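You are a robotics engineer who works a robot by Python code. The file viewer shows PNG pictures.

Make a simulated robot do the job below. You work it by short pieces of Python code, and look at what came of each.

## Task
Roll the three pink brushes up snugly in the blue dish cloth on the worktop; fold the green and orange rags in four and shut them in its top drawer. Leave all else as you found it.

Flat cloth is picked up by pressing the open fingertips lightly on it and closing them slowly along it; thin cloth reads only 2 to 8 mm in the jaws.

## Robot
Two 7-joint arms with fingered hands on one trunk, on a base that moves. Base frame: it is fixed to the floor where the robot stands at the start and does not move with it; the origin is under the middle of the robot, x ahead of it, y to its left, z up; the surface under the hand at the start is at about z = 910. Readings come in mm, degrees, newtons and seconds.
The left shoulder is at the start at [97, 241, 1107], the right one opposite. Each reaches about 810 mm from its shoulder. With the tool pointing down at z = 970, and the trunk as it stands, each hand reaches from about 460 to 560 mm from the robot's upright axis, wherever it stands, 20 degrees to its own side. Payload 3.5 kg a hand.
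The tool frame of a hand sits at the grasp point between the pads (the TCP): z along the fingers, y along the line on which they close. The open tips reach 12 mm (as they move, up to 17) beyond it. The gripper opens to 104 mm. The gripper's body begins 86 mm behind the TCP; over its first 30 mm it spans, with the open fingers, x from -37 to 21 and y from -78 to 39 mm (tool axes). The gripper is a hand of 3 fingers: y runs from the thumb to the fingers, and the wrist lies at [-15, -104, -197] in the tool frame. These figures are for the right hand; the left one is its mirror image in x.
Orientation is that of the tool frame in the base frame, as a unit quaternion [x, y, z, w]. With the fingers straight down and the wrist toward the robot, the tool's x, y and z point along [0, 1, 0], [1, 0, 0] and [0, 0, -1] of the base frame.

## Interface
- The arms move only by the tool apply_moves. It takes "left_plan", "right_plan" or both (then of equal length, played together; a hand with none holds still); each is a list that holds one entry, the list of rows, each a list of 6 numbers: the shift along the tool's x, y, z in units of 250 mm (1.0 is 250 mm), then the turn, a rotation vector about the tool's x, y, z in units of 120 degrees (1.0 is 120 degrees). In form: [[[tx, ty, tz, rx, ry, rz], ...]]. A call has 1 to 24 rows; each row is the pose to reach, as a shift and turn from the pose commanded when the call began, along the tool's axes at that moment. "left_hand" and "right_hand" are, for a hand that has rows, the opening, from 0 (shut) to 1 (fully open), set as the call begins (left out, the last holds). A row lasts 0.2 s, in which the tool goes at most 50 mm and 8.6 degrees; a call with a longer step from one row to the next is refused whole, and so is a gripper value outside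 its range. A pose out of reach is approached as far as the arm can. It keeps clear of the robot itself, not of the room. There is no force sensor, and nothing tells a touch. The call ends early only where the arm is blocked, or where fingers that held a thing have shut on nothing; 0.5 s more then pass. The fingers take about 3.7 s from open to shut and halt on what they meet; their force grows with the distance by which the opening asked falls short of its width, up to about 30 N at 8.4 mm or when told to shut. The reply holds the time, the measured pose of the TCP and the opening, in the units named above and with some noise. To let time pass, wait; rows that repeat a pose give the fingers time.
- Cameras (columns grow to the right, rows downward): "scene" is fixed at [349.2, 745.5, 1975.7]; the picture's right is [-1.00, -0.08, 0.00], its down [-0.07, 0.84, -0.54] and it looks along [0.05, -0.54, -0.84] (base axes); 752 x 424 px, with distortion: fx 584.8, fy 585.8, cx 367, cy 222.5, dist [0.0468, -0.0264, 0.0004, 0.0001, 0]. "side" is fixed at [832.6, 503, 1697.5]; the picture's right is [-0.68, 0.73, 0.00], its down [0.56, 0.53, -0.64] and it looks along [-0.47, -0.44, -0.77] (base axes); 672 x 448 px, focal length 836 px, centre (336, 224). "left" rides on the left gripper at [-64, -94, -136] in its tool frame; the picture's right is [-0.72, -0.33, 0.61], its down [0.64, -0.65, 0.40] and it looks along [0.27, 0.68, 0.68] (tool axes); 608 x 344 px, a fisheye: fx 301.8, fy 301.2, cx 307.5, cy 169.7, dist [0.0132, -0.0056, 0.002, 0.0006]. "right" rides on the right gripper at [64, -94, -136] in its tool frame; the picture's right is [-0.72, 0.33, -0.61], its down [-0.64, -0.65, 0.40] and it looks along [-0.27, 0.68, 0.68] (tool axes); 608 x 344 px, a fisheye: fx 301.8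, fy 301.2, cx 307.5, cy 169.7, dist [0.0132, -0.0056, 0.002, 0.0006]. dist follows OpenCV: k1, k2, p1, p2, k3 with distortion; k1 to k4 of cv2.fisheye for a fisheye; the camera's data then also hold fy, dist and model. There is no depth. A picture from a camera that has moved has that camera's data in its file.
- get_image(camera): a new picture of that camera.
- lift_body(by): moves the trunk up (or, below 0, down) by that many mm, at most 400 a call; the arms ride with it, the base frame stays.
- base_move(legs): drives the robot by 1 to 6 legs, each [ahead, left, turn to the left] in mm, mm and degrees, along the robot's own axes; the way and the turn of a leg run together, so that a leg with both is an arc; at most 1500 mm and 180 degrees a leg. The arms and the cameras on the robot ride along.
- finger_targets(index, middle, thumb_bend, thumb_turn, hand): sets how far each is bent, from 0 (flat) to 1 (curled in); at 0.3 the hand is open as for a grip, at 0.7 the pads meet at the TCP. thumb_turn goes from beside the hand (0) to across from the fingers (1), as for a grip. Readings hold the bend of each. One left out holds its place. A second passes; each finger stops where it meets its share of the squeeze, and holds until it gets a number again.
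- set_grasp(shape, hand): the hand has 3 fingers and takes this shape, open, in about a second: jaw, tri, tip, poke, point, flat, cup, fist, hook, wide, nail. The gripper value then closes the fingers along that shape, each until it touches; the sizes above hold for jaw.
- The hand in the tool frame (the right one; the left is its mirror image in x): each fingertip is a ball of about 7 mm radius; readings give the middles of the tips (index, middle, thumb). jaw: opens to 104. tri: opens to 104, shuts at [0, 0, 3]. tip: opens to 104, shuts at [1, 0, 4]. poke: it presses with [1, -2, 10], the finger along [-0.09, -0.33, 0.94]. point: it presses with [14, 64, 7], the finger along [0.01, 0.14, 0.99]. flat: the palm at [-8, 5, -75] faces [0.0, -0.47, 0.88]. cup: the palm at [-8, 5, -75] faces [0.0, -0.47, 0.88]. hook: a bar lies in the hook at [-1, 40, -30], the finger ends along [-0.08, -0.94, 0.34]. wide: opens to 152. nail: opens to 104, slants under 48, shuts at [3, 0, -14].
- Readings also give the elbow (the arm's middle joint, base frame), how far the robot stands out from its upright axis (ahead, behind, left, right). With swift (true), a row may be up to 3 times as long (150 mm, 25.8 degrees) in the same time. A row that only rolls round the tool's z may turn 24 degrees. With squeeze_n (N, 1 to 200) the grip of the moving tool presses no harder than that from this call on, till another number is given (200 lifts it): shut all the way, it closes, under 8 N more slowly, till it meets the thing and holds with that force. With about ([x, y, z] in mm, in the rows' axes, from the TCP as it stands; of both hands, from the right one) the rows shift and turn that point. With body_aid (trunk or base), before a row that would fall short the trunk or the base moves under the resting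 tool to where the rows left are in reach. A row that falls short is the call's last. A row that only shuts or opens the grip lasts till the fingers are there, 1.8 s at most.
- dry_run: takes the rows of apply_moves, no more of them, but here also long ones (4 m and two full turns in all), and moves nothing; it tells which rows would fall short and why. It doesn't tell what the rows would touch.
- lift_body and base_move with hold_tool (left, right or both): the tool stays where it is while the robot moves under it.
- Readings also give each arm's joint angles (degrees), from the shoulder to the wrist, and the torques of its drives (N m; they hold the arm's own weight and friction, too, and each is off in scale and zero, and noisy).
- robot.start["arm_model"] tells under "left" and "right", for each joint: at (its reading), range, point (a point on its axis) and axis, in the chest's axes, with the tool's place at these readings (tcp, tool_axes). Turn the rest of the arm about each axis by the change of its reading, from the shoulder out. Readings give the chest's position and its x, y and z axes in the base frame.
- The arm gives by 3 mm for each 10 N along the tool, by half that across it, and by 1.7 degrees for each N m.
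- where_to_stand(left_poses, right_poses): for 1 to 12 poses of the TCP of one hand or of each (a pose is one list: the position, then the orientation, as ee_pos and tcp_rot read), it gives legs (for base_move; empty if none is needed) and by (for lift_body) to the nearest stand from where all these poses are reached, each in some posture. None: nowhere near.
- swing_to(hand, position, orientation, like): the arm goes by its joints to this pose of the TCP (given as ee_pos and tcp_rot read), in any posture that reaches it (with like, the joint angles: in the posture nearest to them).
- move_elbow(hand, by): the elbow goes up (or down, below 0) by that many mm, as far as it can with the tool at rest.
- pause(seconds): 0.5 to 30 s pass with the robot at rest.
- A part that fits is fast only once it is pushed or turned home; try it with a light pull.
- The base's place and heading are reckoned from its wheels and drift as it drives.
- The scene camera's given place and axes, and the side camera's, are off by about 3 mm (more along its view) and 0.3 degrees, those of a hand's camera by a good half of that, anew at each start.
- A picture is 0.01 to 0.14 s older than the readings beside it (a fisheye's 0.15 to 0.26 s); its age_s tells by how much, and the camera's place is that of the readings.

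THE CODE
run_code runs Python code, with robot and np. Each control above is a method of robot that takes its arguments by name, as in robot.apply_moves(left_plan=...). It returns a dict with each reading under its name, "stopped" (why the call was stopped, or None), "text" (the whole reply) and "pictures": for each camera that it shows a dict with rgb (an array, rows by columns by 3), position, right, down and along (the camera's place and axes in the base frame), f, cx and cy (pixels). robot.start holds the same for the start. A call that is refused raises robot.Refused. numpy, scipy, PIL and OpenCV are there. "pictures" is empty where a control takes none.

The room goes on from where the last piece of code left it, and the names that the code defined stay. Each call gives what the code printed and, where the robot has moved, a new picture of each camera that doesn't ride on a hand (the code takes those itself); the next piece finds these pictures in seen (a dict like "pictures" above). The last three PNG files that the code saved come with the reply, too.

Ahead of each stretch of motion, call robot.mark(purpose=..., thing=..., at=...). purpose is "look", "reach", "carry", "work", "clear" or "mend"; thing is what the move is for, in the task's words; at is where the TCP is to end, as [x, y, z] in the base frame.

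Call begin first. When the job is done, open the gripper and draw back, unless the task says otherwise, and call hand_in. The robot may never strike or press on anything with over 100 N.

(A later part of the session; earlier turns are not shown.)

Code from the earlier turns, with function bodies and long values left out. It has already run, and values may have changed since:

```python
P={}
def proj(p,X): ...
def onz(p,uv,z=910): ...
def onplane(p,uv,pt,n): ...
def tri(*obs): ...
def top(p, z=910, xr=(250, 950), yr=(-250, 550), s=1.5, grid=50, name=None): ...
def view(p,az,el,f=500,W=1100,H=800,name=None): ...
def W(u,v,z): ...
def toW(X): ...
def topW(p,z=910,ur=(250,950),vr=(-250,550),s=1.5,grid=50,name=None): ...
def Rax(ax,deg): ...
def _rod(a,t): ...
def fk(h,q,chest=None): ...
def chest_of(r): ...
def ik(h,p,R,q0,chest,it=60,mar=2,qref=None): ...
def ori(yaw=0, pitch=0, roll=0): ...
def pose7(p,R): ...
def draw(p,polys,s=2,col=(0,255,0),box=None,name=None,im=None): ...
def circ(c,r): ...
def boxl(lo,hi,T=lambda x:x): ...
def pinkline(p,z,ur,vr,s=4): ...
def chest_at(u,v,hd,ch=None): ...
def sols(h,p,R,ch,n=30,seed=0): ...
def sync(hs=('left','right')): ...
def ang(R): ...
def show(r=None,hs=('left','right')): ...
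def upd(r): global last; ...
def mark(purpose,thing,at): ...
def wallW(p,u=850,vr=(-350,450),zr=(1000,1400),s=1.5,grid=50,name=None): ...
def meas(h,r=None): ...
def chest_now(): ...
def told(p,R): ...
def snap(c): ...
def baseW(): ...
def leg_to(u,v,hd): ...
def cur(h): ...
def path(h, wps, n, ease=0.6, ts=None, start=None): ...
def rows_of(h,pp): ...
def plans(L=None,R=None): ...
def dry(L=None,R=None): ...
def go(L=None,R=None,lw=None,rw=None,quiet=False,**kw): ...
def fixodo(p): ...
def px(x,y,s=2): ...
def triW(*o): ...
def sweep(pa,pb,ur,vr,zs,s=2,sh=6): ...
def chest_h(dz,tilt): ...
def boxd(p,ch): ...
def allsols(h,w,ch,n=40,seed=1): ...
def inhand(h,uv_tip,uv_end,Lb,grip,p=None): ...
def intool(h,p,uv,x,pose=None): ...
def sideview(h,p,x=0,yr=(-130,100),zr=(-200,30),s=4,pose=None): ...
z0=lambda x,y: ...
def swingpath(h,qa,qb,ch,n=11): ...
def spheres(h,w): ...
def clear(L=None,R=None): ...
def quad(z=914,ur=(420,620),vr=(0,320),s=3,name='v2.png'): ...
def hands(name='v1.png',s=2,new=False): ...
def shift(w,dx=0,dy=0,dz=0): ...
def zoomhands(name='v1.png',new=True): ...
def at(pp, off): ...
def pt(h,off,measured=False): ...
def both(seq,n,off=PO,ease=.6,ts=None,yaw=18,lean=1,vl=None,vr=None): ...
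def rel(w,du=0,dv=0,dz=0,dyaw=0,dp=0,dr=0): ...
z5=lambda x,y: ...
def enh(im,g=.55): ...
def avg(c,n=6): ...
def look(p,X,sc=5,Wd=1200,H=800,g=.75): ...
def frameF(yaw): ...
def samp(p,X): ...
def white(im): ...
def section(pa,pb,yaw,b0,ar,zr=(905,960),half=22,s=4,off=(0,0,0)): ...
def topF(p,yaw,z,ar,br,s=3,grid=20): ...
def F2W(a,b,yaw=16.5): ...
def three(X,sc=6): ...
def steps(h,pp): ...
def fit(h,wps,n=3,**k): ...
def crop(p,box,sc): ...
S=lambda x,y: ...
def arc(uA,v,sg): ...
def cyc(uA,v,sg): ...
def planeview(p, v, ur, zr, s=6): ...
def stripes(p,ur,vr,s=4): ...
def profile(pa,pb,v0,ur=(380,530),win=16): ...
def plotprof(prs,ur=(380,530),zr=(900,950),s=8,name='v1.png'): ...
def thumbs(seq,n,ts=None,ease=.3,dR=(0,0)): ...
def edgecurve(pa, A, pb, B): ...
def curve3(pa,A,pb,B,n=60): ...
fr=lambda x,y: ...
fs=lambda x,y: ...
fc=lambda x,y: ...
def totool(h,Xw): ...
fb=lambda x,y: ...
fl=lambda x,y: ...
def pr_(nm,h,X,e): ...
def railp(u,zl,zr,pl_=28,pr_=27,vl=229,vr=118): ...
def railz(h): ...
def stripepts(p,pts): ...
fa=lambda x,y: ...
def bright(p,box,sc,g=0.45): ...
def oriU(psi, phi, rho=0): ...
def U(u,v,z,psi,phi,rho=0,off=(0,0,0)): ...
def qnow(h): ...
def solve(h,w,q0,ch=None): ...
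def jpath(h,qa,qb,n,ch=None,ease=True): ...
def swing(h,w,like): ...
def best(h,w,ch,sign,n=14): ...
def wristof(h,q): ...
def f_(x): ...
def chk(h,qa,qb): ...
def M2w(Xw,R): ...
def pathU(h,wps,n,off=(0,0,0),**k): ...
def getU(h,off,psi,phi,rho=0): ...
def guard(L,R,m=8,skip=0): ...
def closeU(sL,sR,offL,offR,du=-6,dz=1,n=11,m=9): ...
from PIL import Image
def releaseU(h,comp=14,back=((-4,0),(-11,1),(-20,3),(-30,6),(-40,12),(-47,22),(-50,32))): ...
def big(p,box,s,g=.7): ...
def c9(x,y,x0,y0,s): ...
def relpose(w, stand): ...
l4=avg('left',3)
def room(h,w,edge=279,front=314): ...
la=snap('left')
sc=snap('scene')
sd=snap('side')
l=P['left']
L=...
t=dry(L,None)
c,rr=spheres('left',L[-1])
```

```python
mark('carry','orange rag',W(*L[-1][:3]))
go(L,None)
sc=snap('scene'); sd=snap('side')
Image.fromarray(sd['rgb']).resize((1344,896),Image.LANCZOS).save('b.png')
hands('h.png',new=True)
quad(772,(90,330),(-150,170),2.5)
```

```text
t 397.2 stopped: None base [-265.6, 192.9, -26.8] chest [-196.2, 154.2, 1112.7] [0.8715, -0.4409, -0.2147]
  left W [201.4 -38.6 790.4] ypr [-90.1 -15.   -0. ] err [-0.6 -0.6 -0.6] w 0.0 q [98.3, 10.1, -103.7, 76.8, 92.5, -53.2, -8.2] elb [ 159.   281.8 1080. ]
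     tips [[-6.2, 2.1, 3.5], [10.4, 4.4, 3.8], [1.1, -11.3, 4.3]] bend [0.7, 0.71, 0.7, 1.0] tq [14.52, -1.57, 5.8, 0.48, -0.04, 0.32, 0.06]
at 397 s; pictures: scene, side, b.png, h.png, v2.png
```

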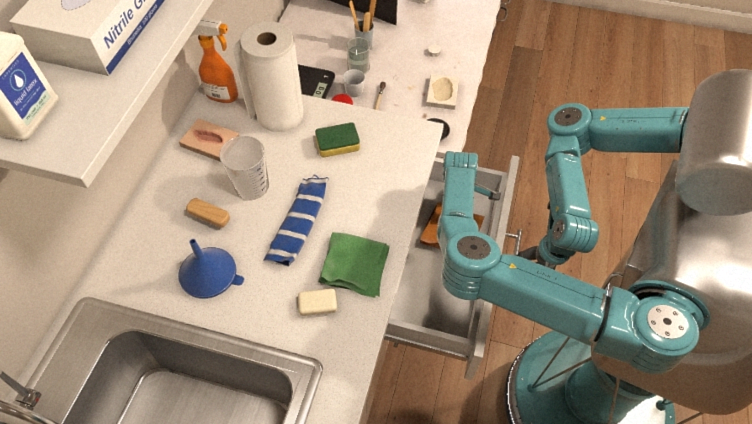

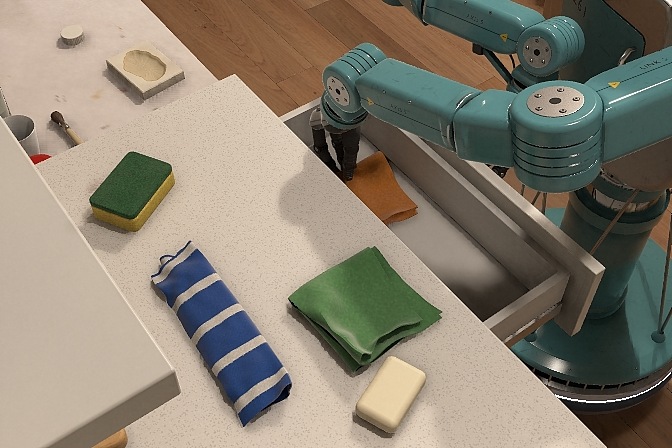

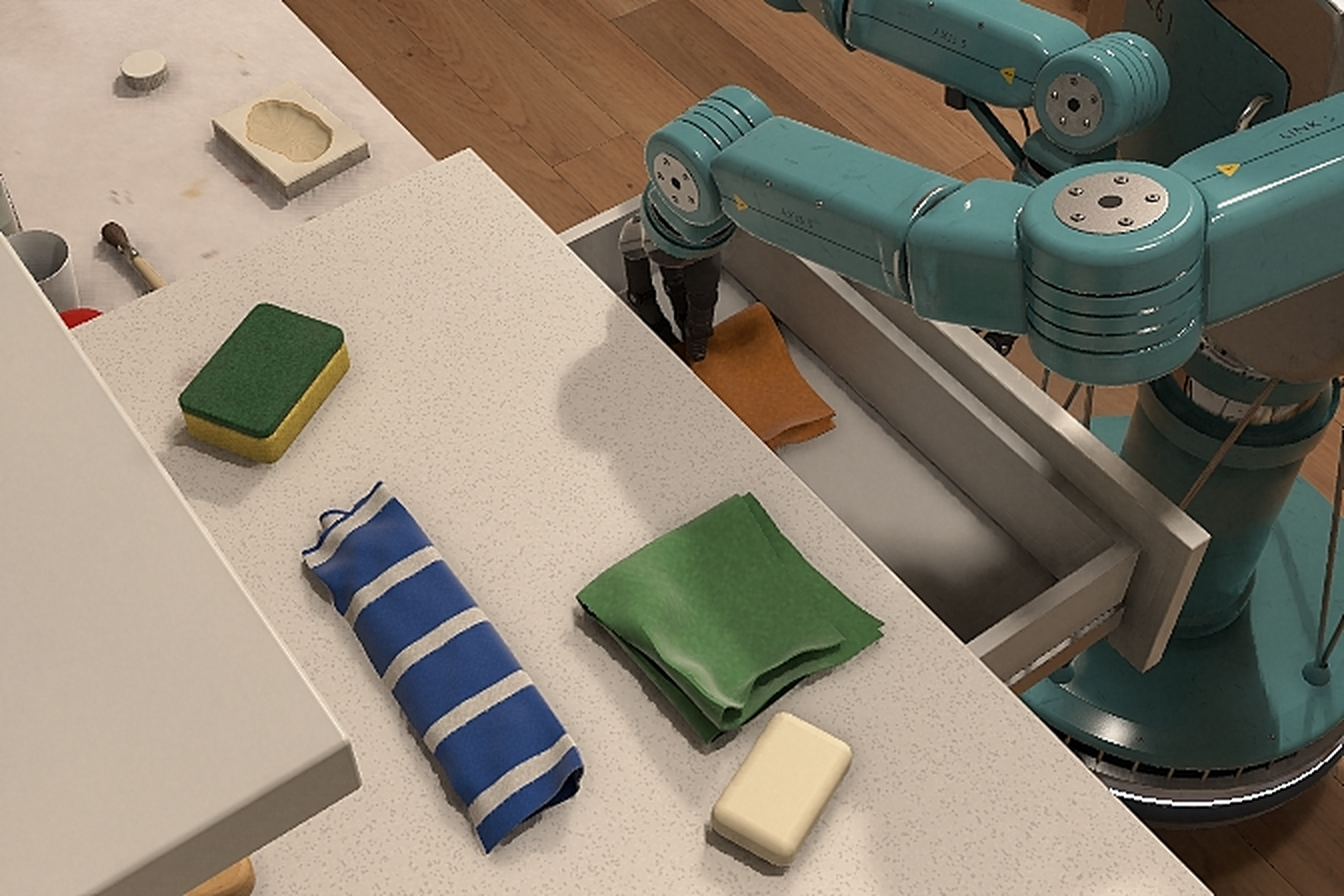

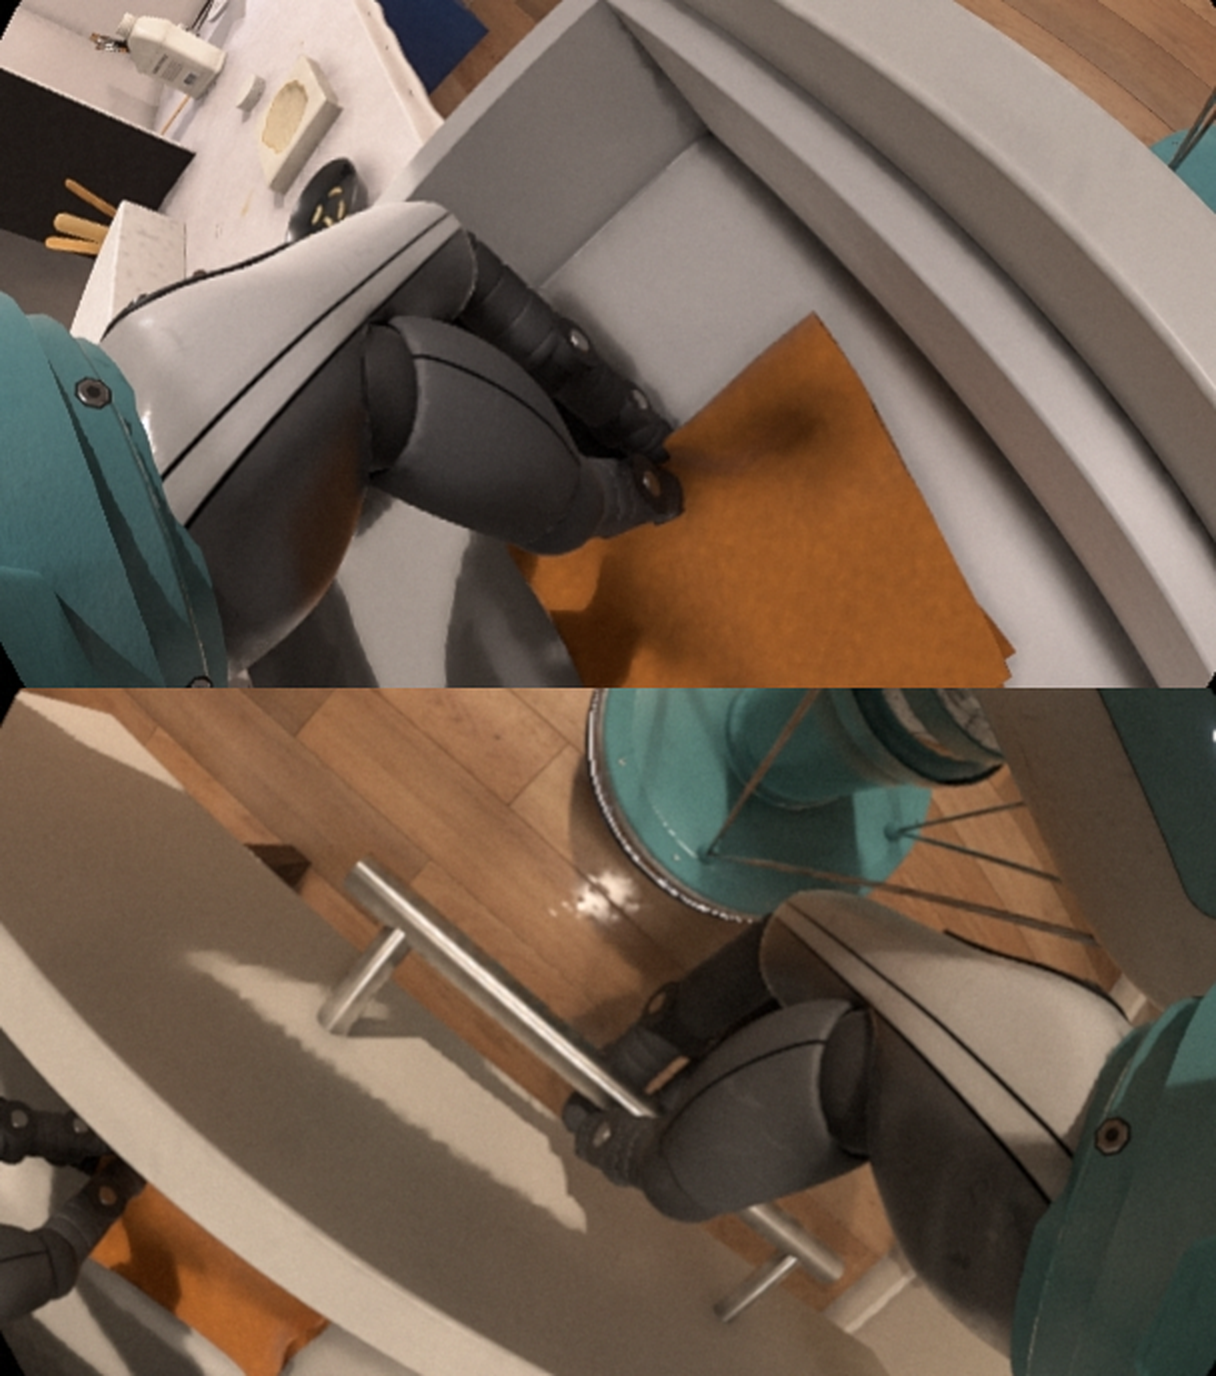

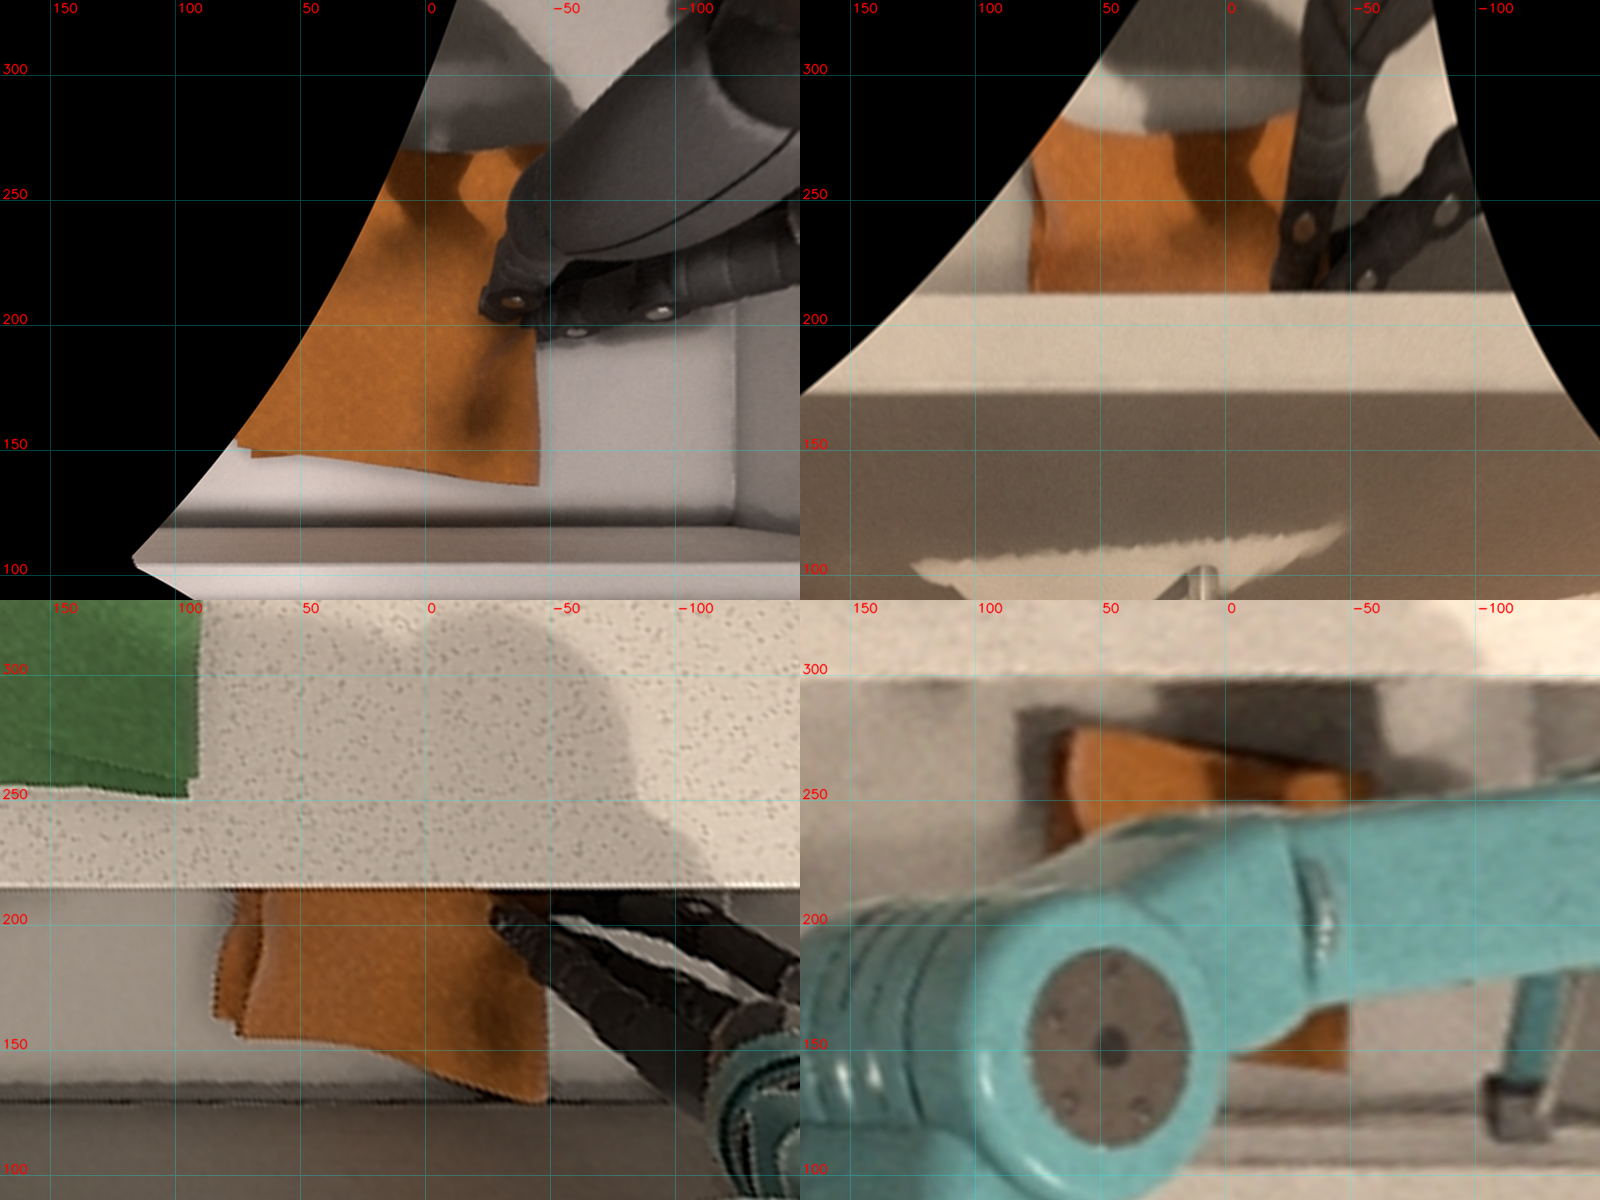

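```python
w=cur('left')
L0=np.array([shift(w,0,-d,0) for d in (1,3,5,7)])
L1=path('left',[(203,-26,830,-90,-13,0),(207,15,920,-90,-7,0),(250,95,980,-90,-3,0),(340,165,982,-90,-1.5,-1),(384,193,958,-90,-1.5,-1)],19,start=L0[-1],ease=.6)
L=np.vstack([L0,L1]); print(steps('left',L)); print(L[:,:3].round().tolist())
print(min(room('left',w_,281,1e9)[0].min() for w_ in L[:16]))
clear(L,None); t=dry(L,None); assert 'every row' in t['text']
mark('reach','green rag',W(384,193,920.5))
go(L,None,lw=28)
sc=snap('scene'); sd=snap('side')
Image.fromarray(sd['rgb']).resize((1344,896),Image.LANCZOS).save('b.png')
hands('h.png',new=True)
quad(918,(280,480),(80,340),3)
```

```text
(np.float64(32.33552179663916), np.float64(1.5933816992801126))
[[202.0, -37.0, 791.0], [202.0, -35.0, 792.0], [202.0, -33.0, 792.0], [202.0, -31.0, 793.0], [202.0, -30.0, 803.0], [203.0, -28.0, 817.0], [203.0, -25.0, 834.0], [204.0, -20.0, 853.0], [204.0, -11.0, 876.0], [205.0, 1.0, 899.0], [207.0, 15.0, 920.0], [212.0, 33.0, 940.0], [224.0, 55.0, 961.0], [238.0, 79.0, 976.0], [254.0, 100.0, 980.0], [273.0, 118.0, 981.0], [296.0, 135.0, 982.0], [318.0, 150.0, 982.0], [337.0, 163.0, 982.0], [352.0, 173.0, 979.0], [365.0, 182.0, 972.0], [376.0, 188.0, 964.0], [384.0, 193.0, 958.0]]
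33.0
clear {'hands': (82, 4, (0, 0))}
DRY: every row is in reach
left fingertips at the last pose, as now bent (base frame): [[411.0, 123.0, 954.0], [427.0, 118.0, 953.0], [420.0, 136.0, 954.0]]
t 402.9 stopped: None base [-265.6, 192.9, -26.8] chest [-196.2, 154.2, 1112.1] [0.8714, -0.4408, -0.2153]
  left W [383.7 192.7 957.1] ypr [-90.2  -1.9  -1.1] err [-0.3 -0.3 -0.9] w 29.7 q [105.2, 36.6, -84.2, 52.5, 117.8, -79.4, -58.9] elb [ 155.1  419.5 1123. ]
     tips [[-5.7, 21.6, 4.0], [10.6, 22.0, 4.2], [-0.1, -21.9, 3.2]] bend [0.59, 0.59, 0.58, 1.0] tq [14.95, -1.3, 4.83, 0.87, 0.39, 0.24, 0.08]
at 403 s; pictures: scene, side, b.png, h.png, v2.png
```

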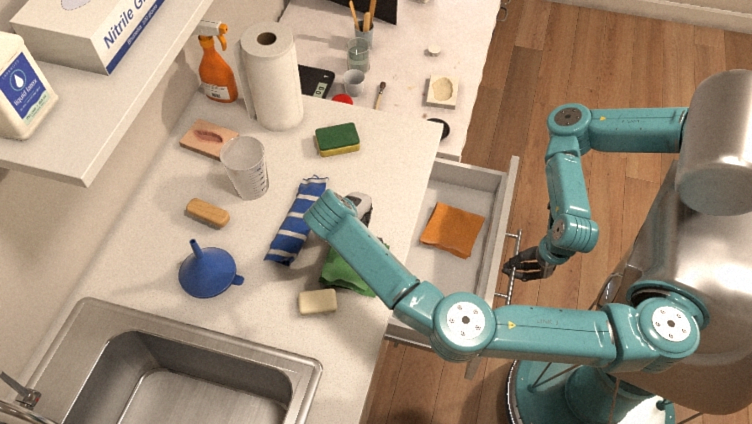

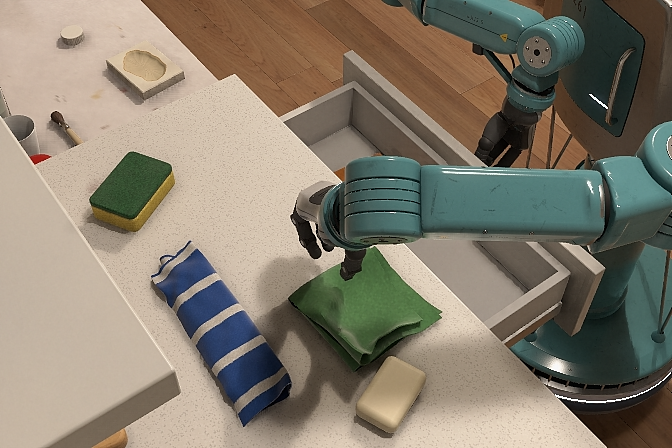

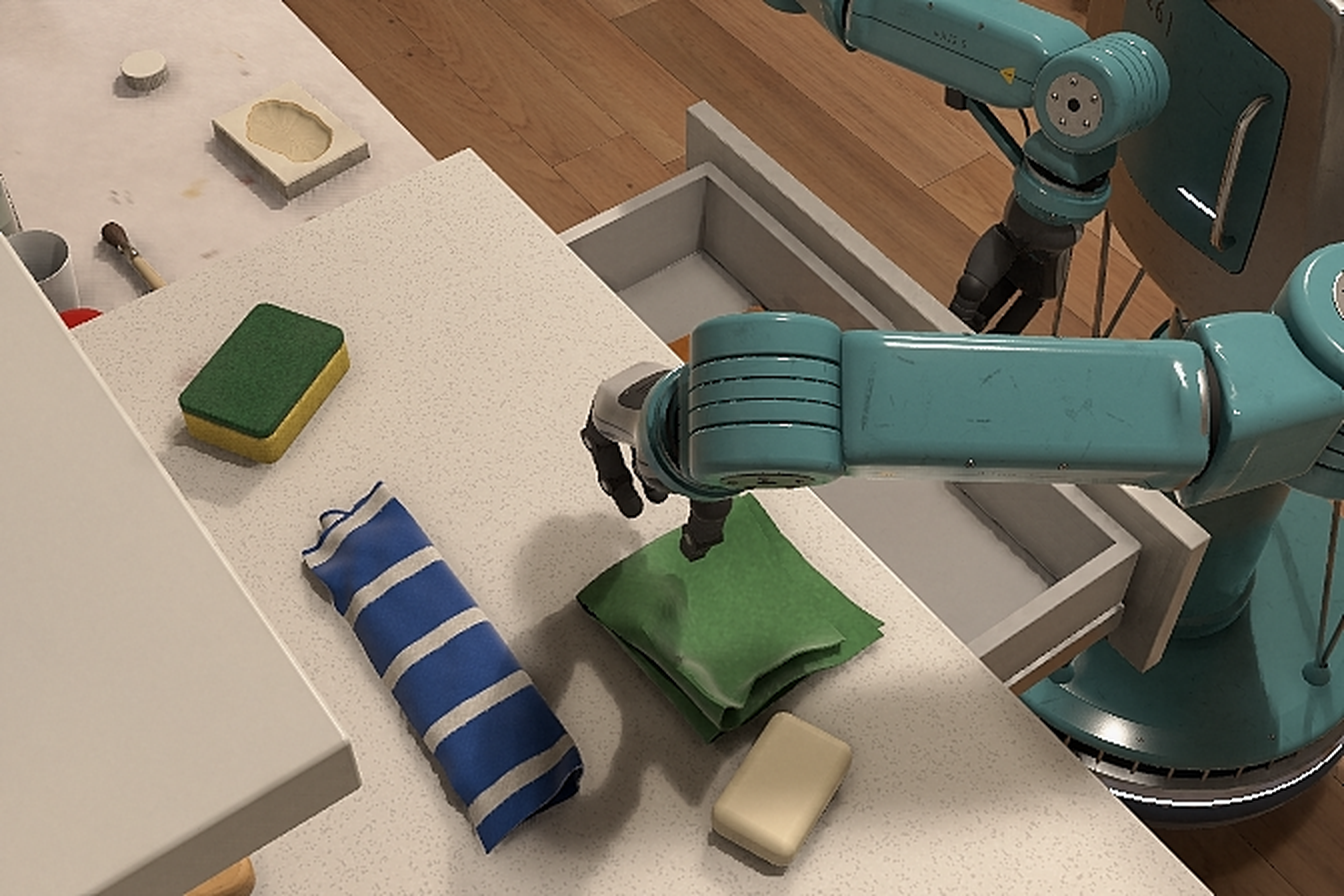

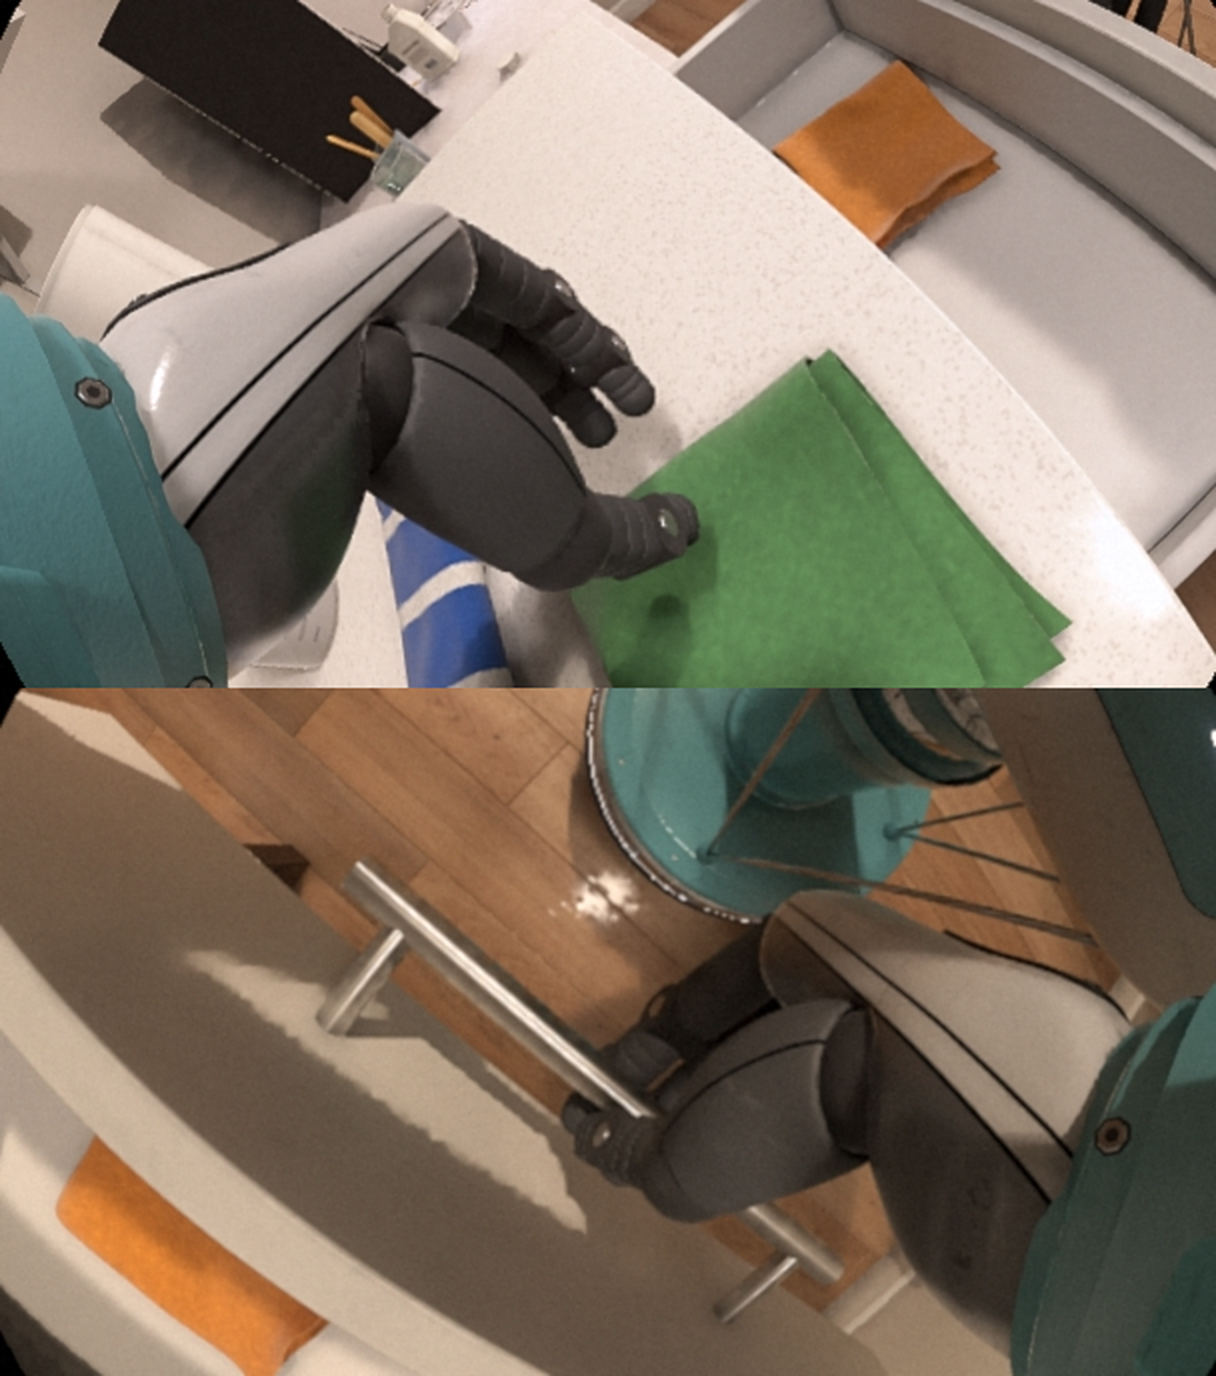

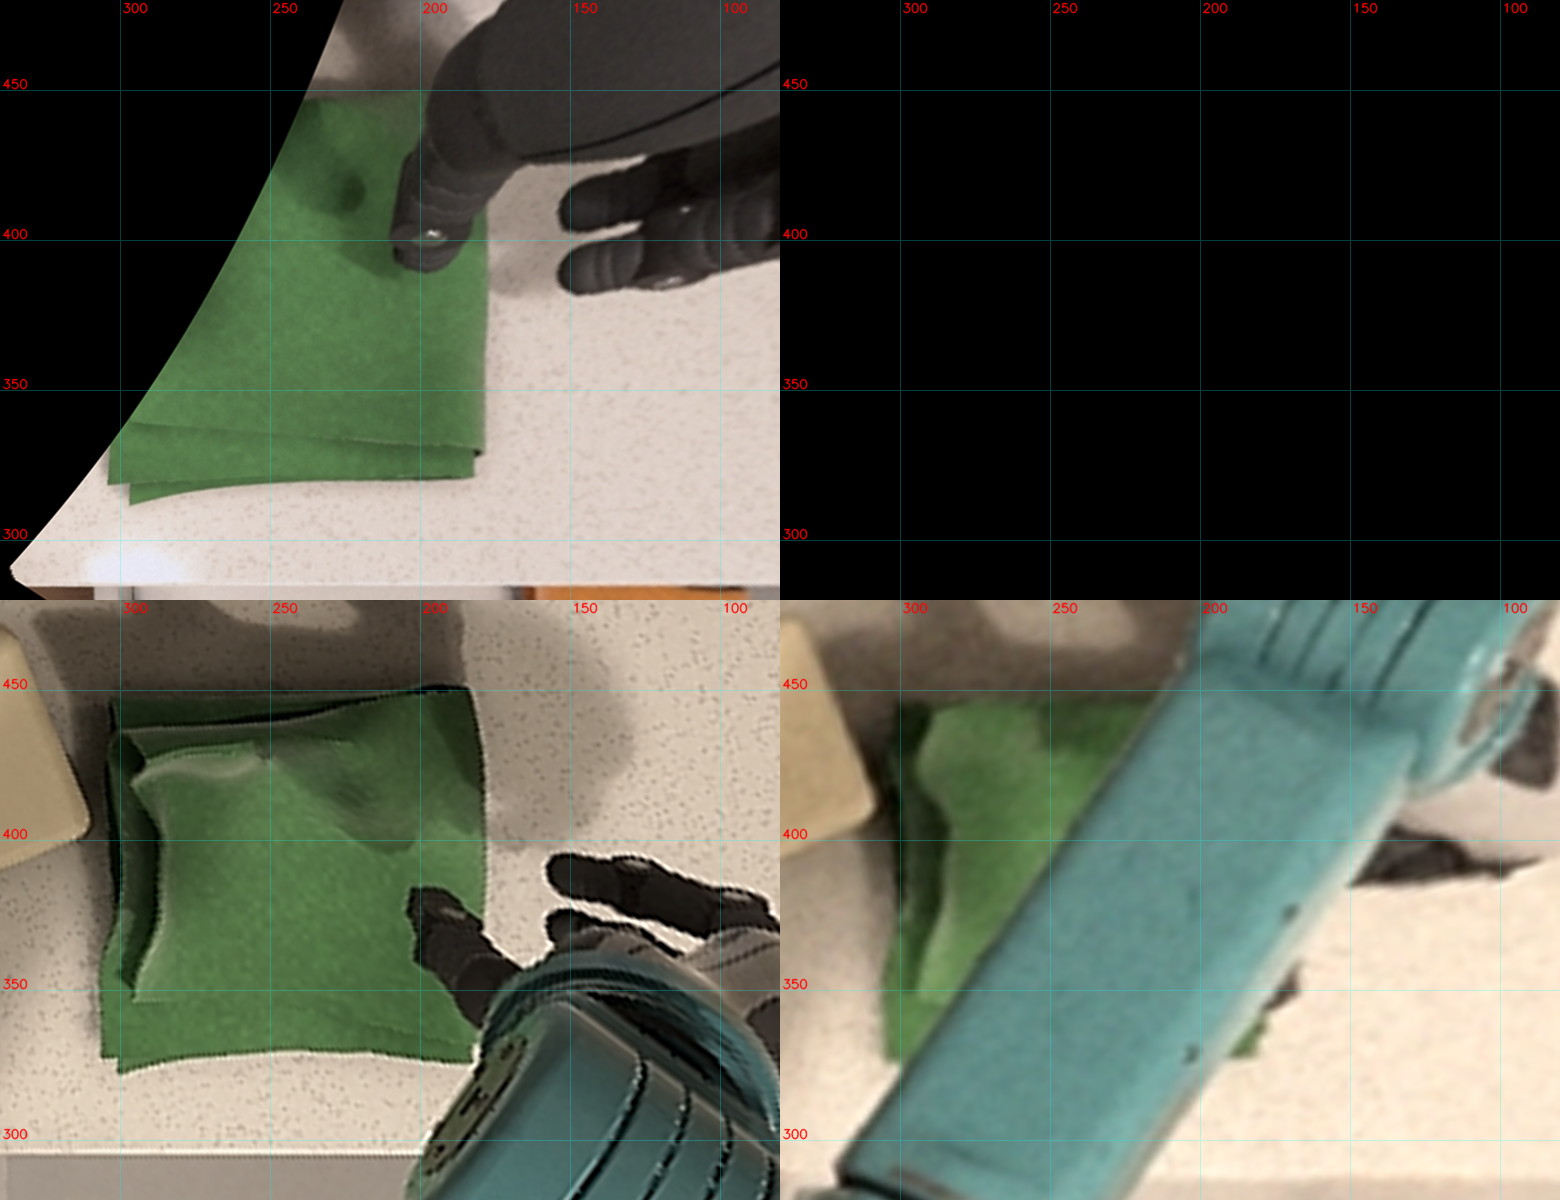

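```python
L=path('left',[(385,188,938,-90,-1.5,-1),(385,187.5,920.4,-90,-1.5,-1)],5,ease=.6)
mark('reach','green rag',W(*L[-1][:3]))
go(L,None)
la2=snap('left')
w=cur('left')
L=np.array([shift(w,0,-d,0) for d in [2.3,4.6,7,9.3,11.6,13.5,15,15,15]])
go(L,None,lw=0,squeeze_n=14)
mark('carry','green rag',W(202,135,791))
L=path('left',[(385,206,955,-90,0,0)],4,ease=.5)
go(L,None)
sc=snap('scene'); sd=snap('side')
Image.fromarray(sd['rgb']).crop((240,170,480,410)).resize((1200,1200),Image.LANCZOS).save('b.png')
Image.fromarray(np.vstack([la2['rgb'],snap('left')['rgb']])).resize((1216,1376),Image.LANCZOS).save('h.png')
```

```text
t 404.4 stopped: None base [-265.6, 192.9, -26.8] chest [-196.7, 154.4, 1112.2] [0.8716, -0.4408, -0.2146]
  left W [385.2 187.3 923.1] ypr [-90.2  -1.7  -1. ] err [ 0.2 -0.2  2.7] w 30.3 q [102.4, 36.1, -86.2, 52.6, 118.4, -75.3, -60.6] elb [ 156.5  417.7 1110. ]
     tips [[-5.7, 21.6, 4.0], [10.6, 22.0, 4.2], [0.0, -23.6, 3.1]] bend [0.59, 0.59, 0.58, 1.0] tq [12.32, -2.34, 3.13, 0.49, 0.0, 0.12, 0.0]
t 406.4 stopped: None base [-265.6, 192.9, -26.8] chest [-196.7, 154.2, 1112.1] [0.8715, -0.4408, -0.2148]
  left W [385.  200.7 924. ] ypr [-90.2  -1.8  -0.9] err [ 0.  -1.8  3.2] w 0.0 q [102.2, 37.9, -85.6, 53.3, 118.5, -76.1, -61.6] elb [ 153.8  426.4 1109. ]
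     tips [[-9.3, 1.3, 3.6], [10.0, 2.2, 4.8], [-0.9, -11.2, 3.1]] bend [0.7, 0.71, 0.69, 1.0] tq [11.1, -0.98, 2.66, -0.04, -0.39, -0.16, -0.09]
t 407.6 stopped: None base [-265.6, 192.9, -26.8] chest [-196.1, 154.3, 1112.0] [0.8714, -0.4408, -0.2153]
  left W [385.1 206.3 955.1] ypr [-89.9  -0.1   0.1] err [0.1 0.3 0.1] w 0.0 q [104.4, 39.8, -83.5, 55.1, 118.4, -77.8, -60.2] elb [ 151.  436. 1120.]
     tips [[-8.4, -1.5, 2.6], [12.0, 1.2, 4.1], [0.8, -6.4, 2.1]] bend [0.71, 0.71, 0.7, 1.0] tq [15.0, -1.73, 5.2, 0.49, 0.49, 0.12, 0.03]
at 408 s; pictures: scene, side, b.png, h.png
```

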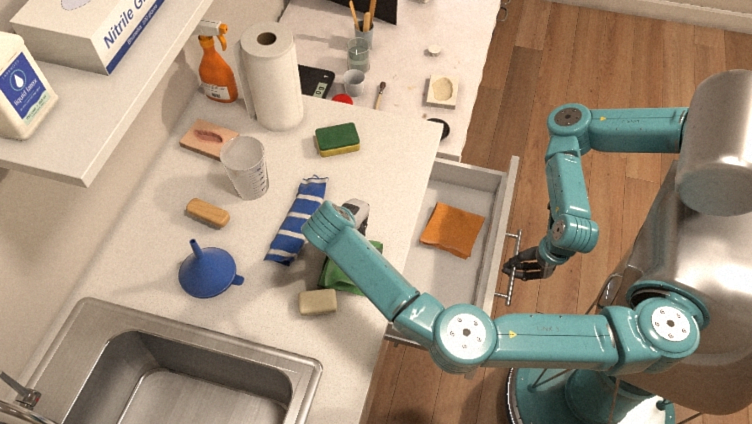

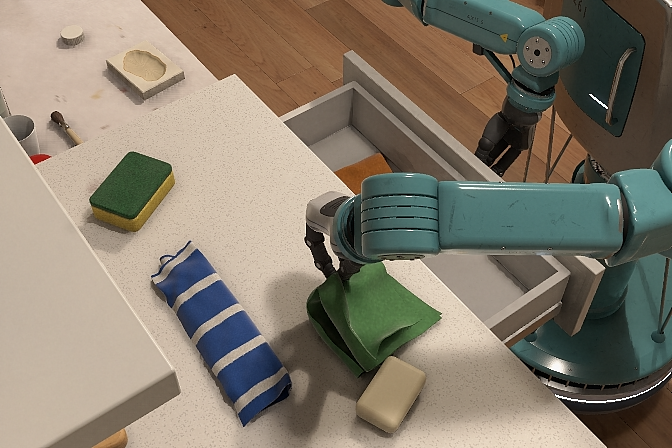

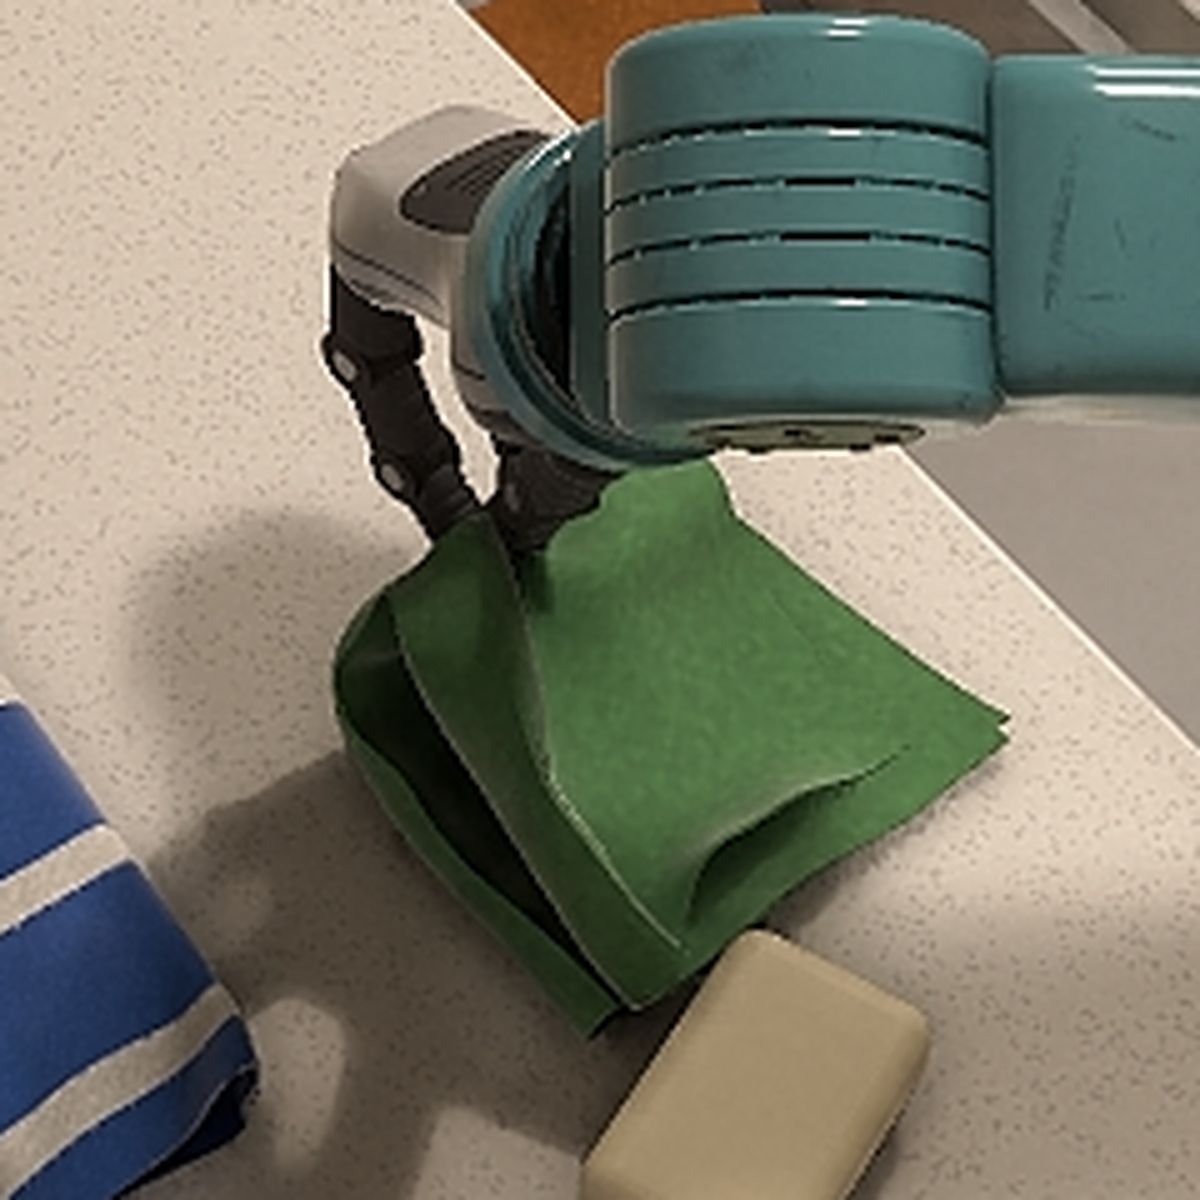

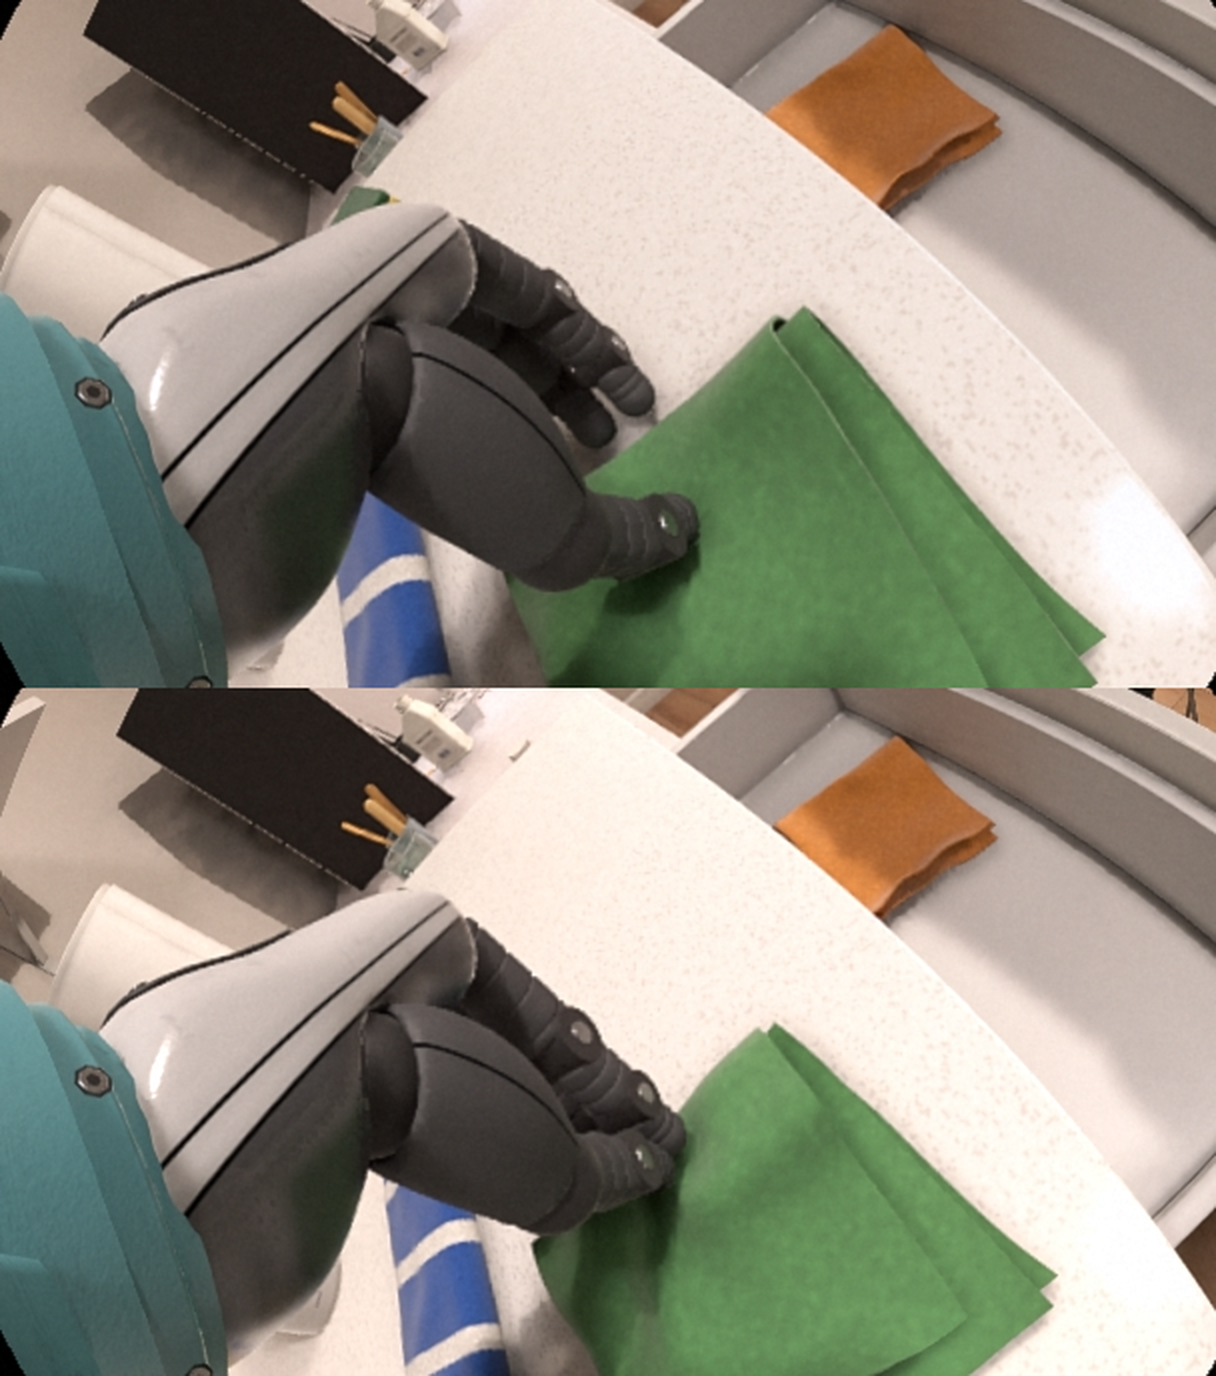

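```python
l=avg('left',5); sd=avg('side',4)
Image.fromarray(big(l,(250,150,450,320),7,.6)).save('a.png')
Image.fromarray(big(sd,(295,245,415,385),9,.6)).save('b.png')
print(triW((l,px(772,1024-688)),(sd,c9(710,462,240,170,5))))
print(triW((l,px(535,1243-688)),(sd,c9(335,670,240,170,5))))
print(triW((l,px(1057,1275-688)),(sd,c9(1012,717,240,170,5))))
```

```text
(array([336.1, 203. , 934.4]), [11.7, 11.7])
(array([443.6, 208.1, 938. ]), [5.6, 5.6])
(array([312.7, 296.4, 900.9]), [2.5, 2.5])
at 408 s; pictures: a.png, b.png
```

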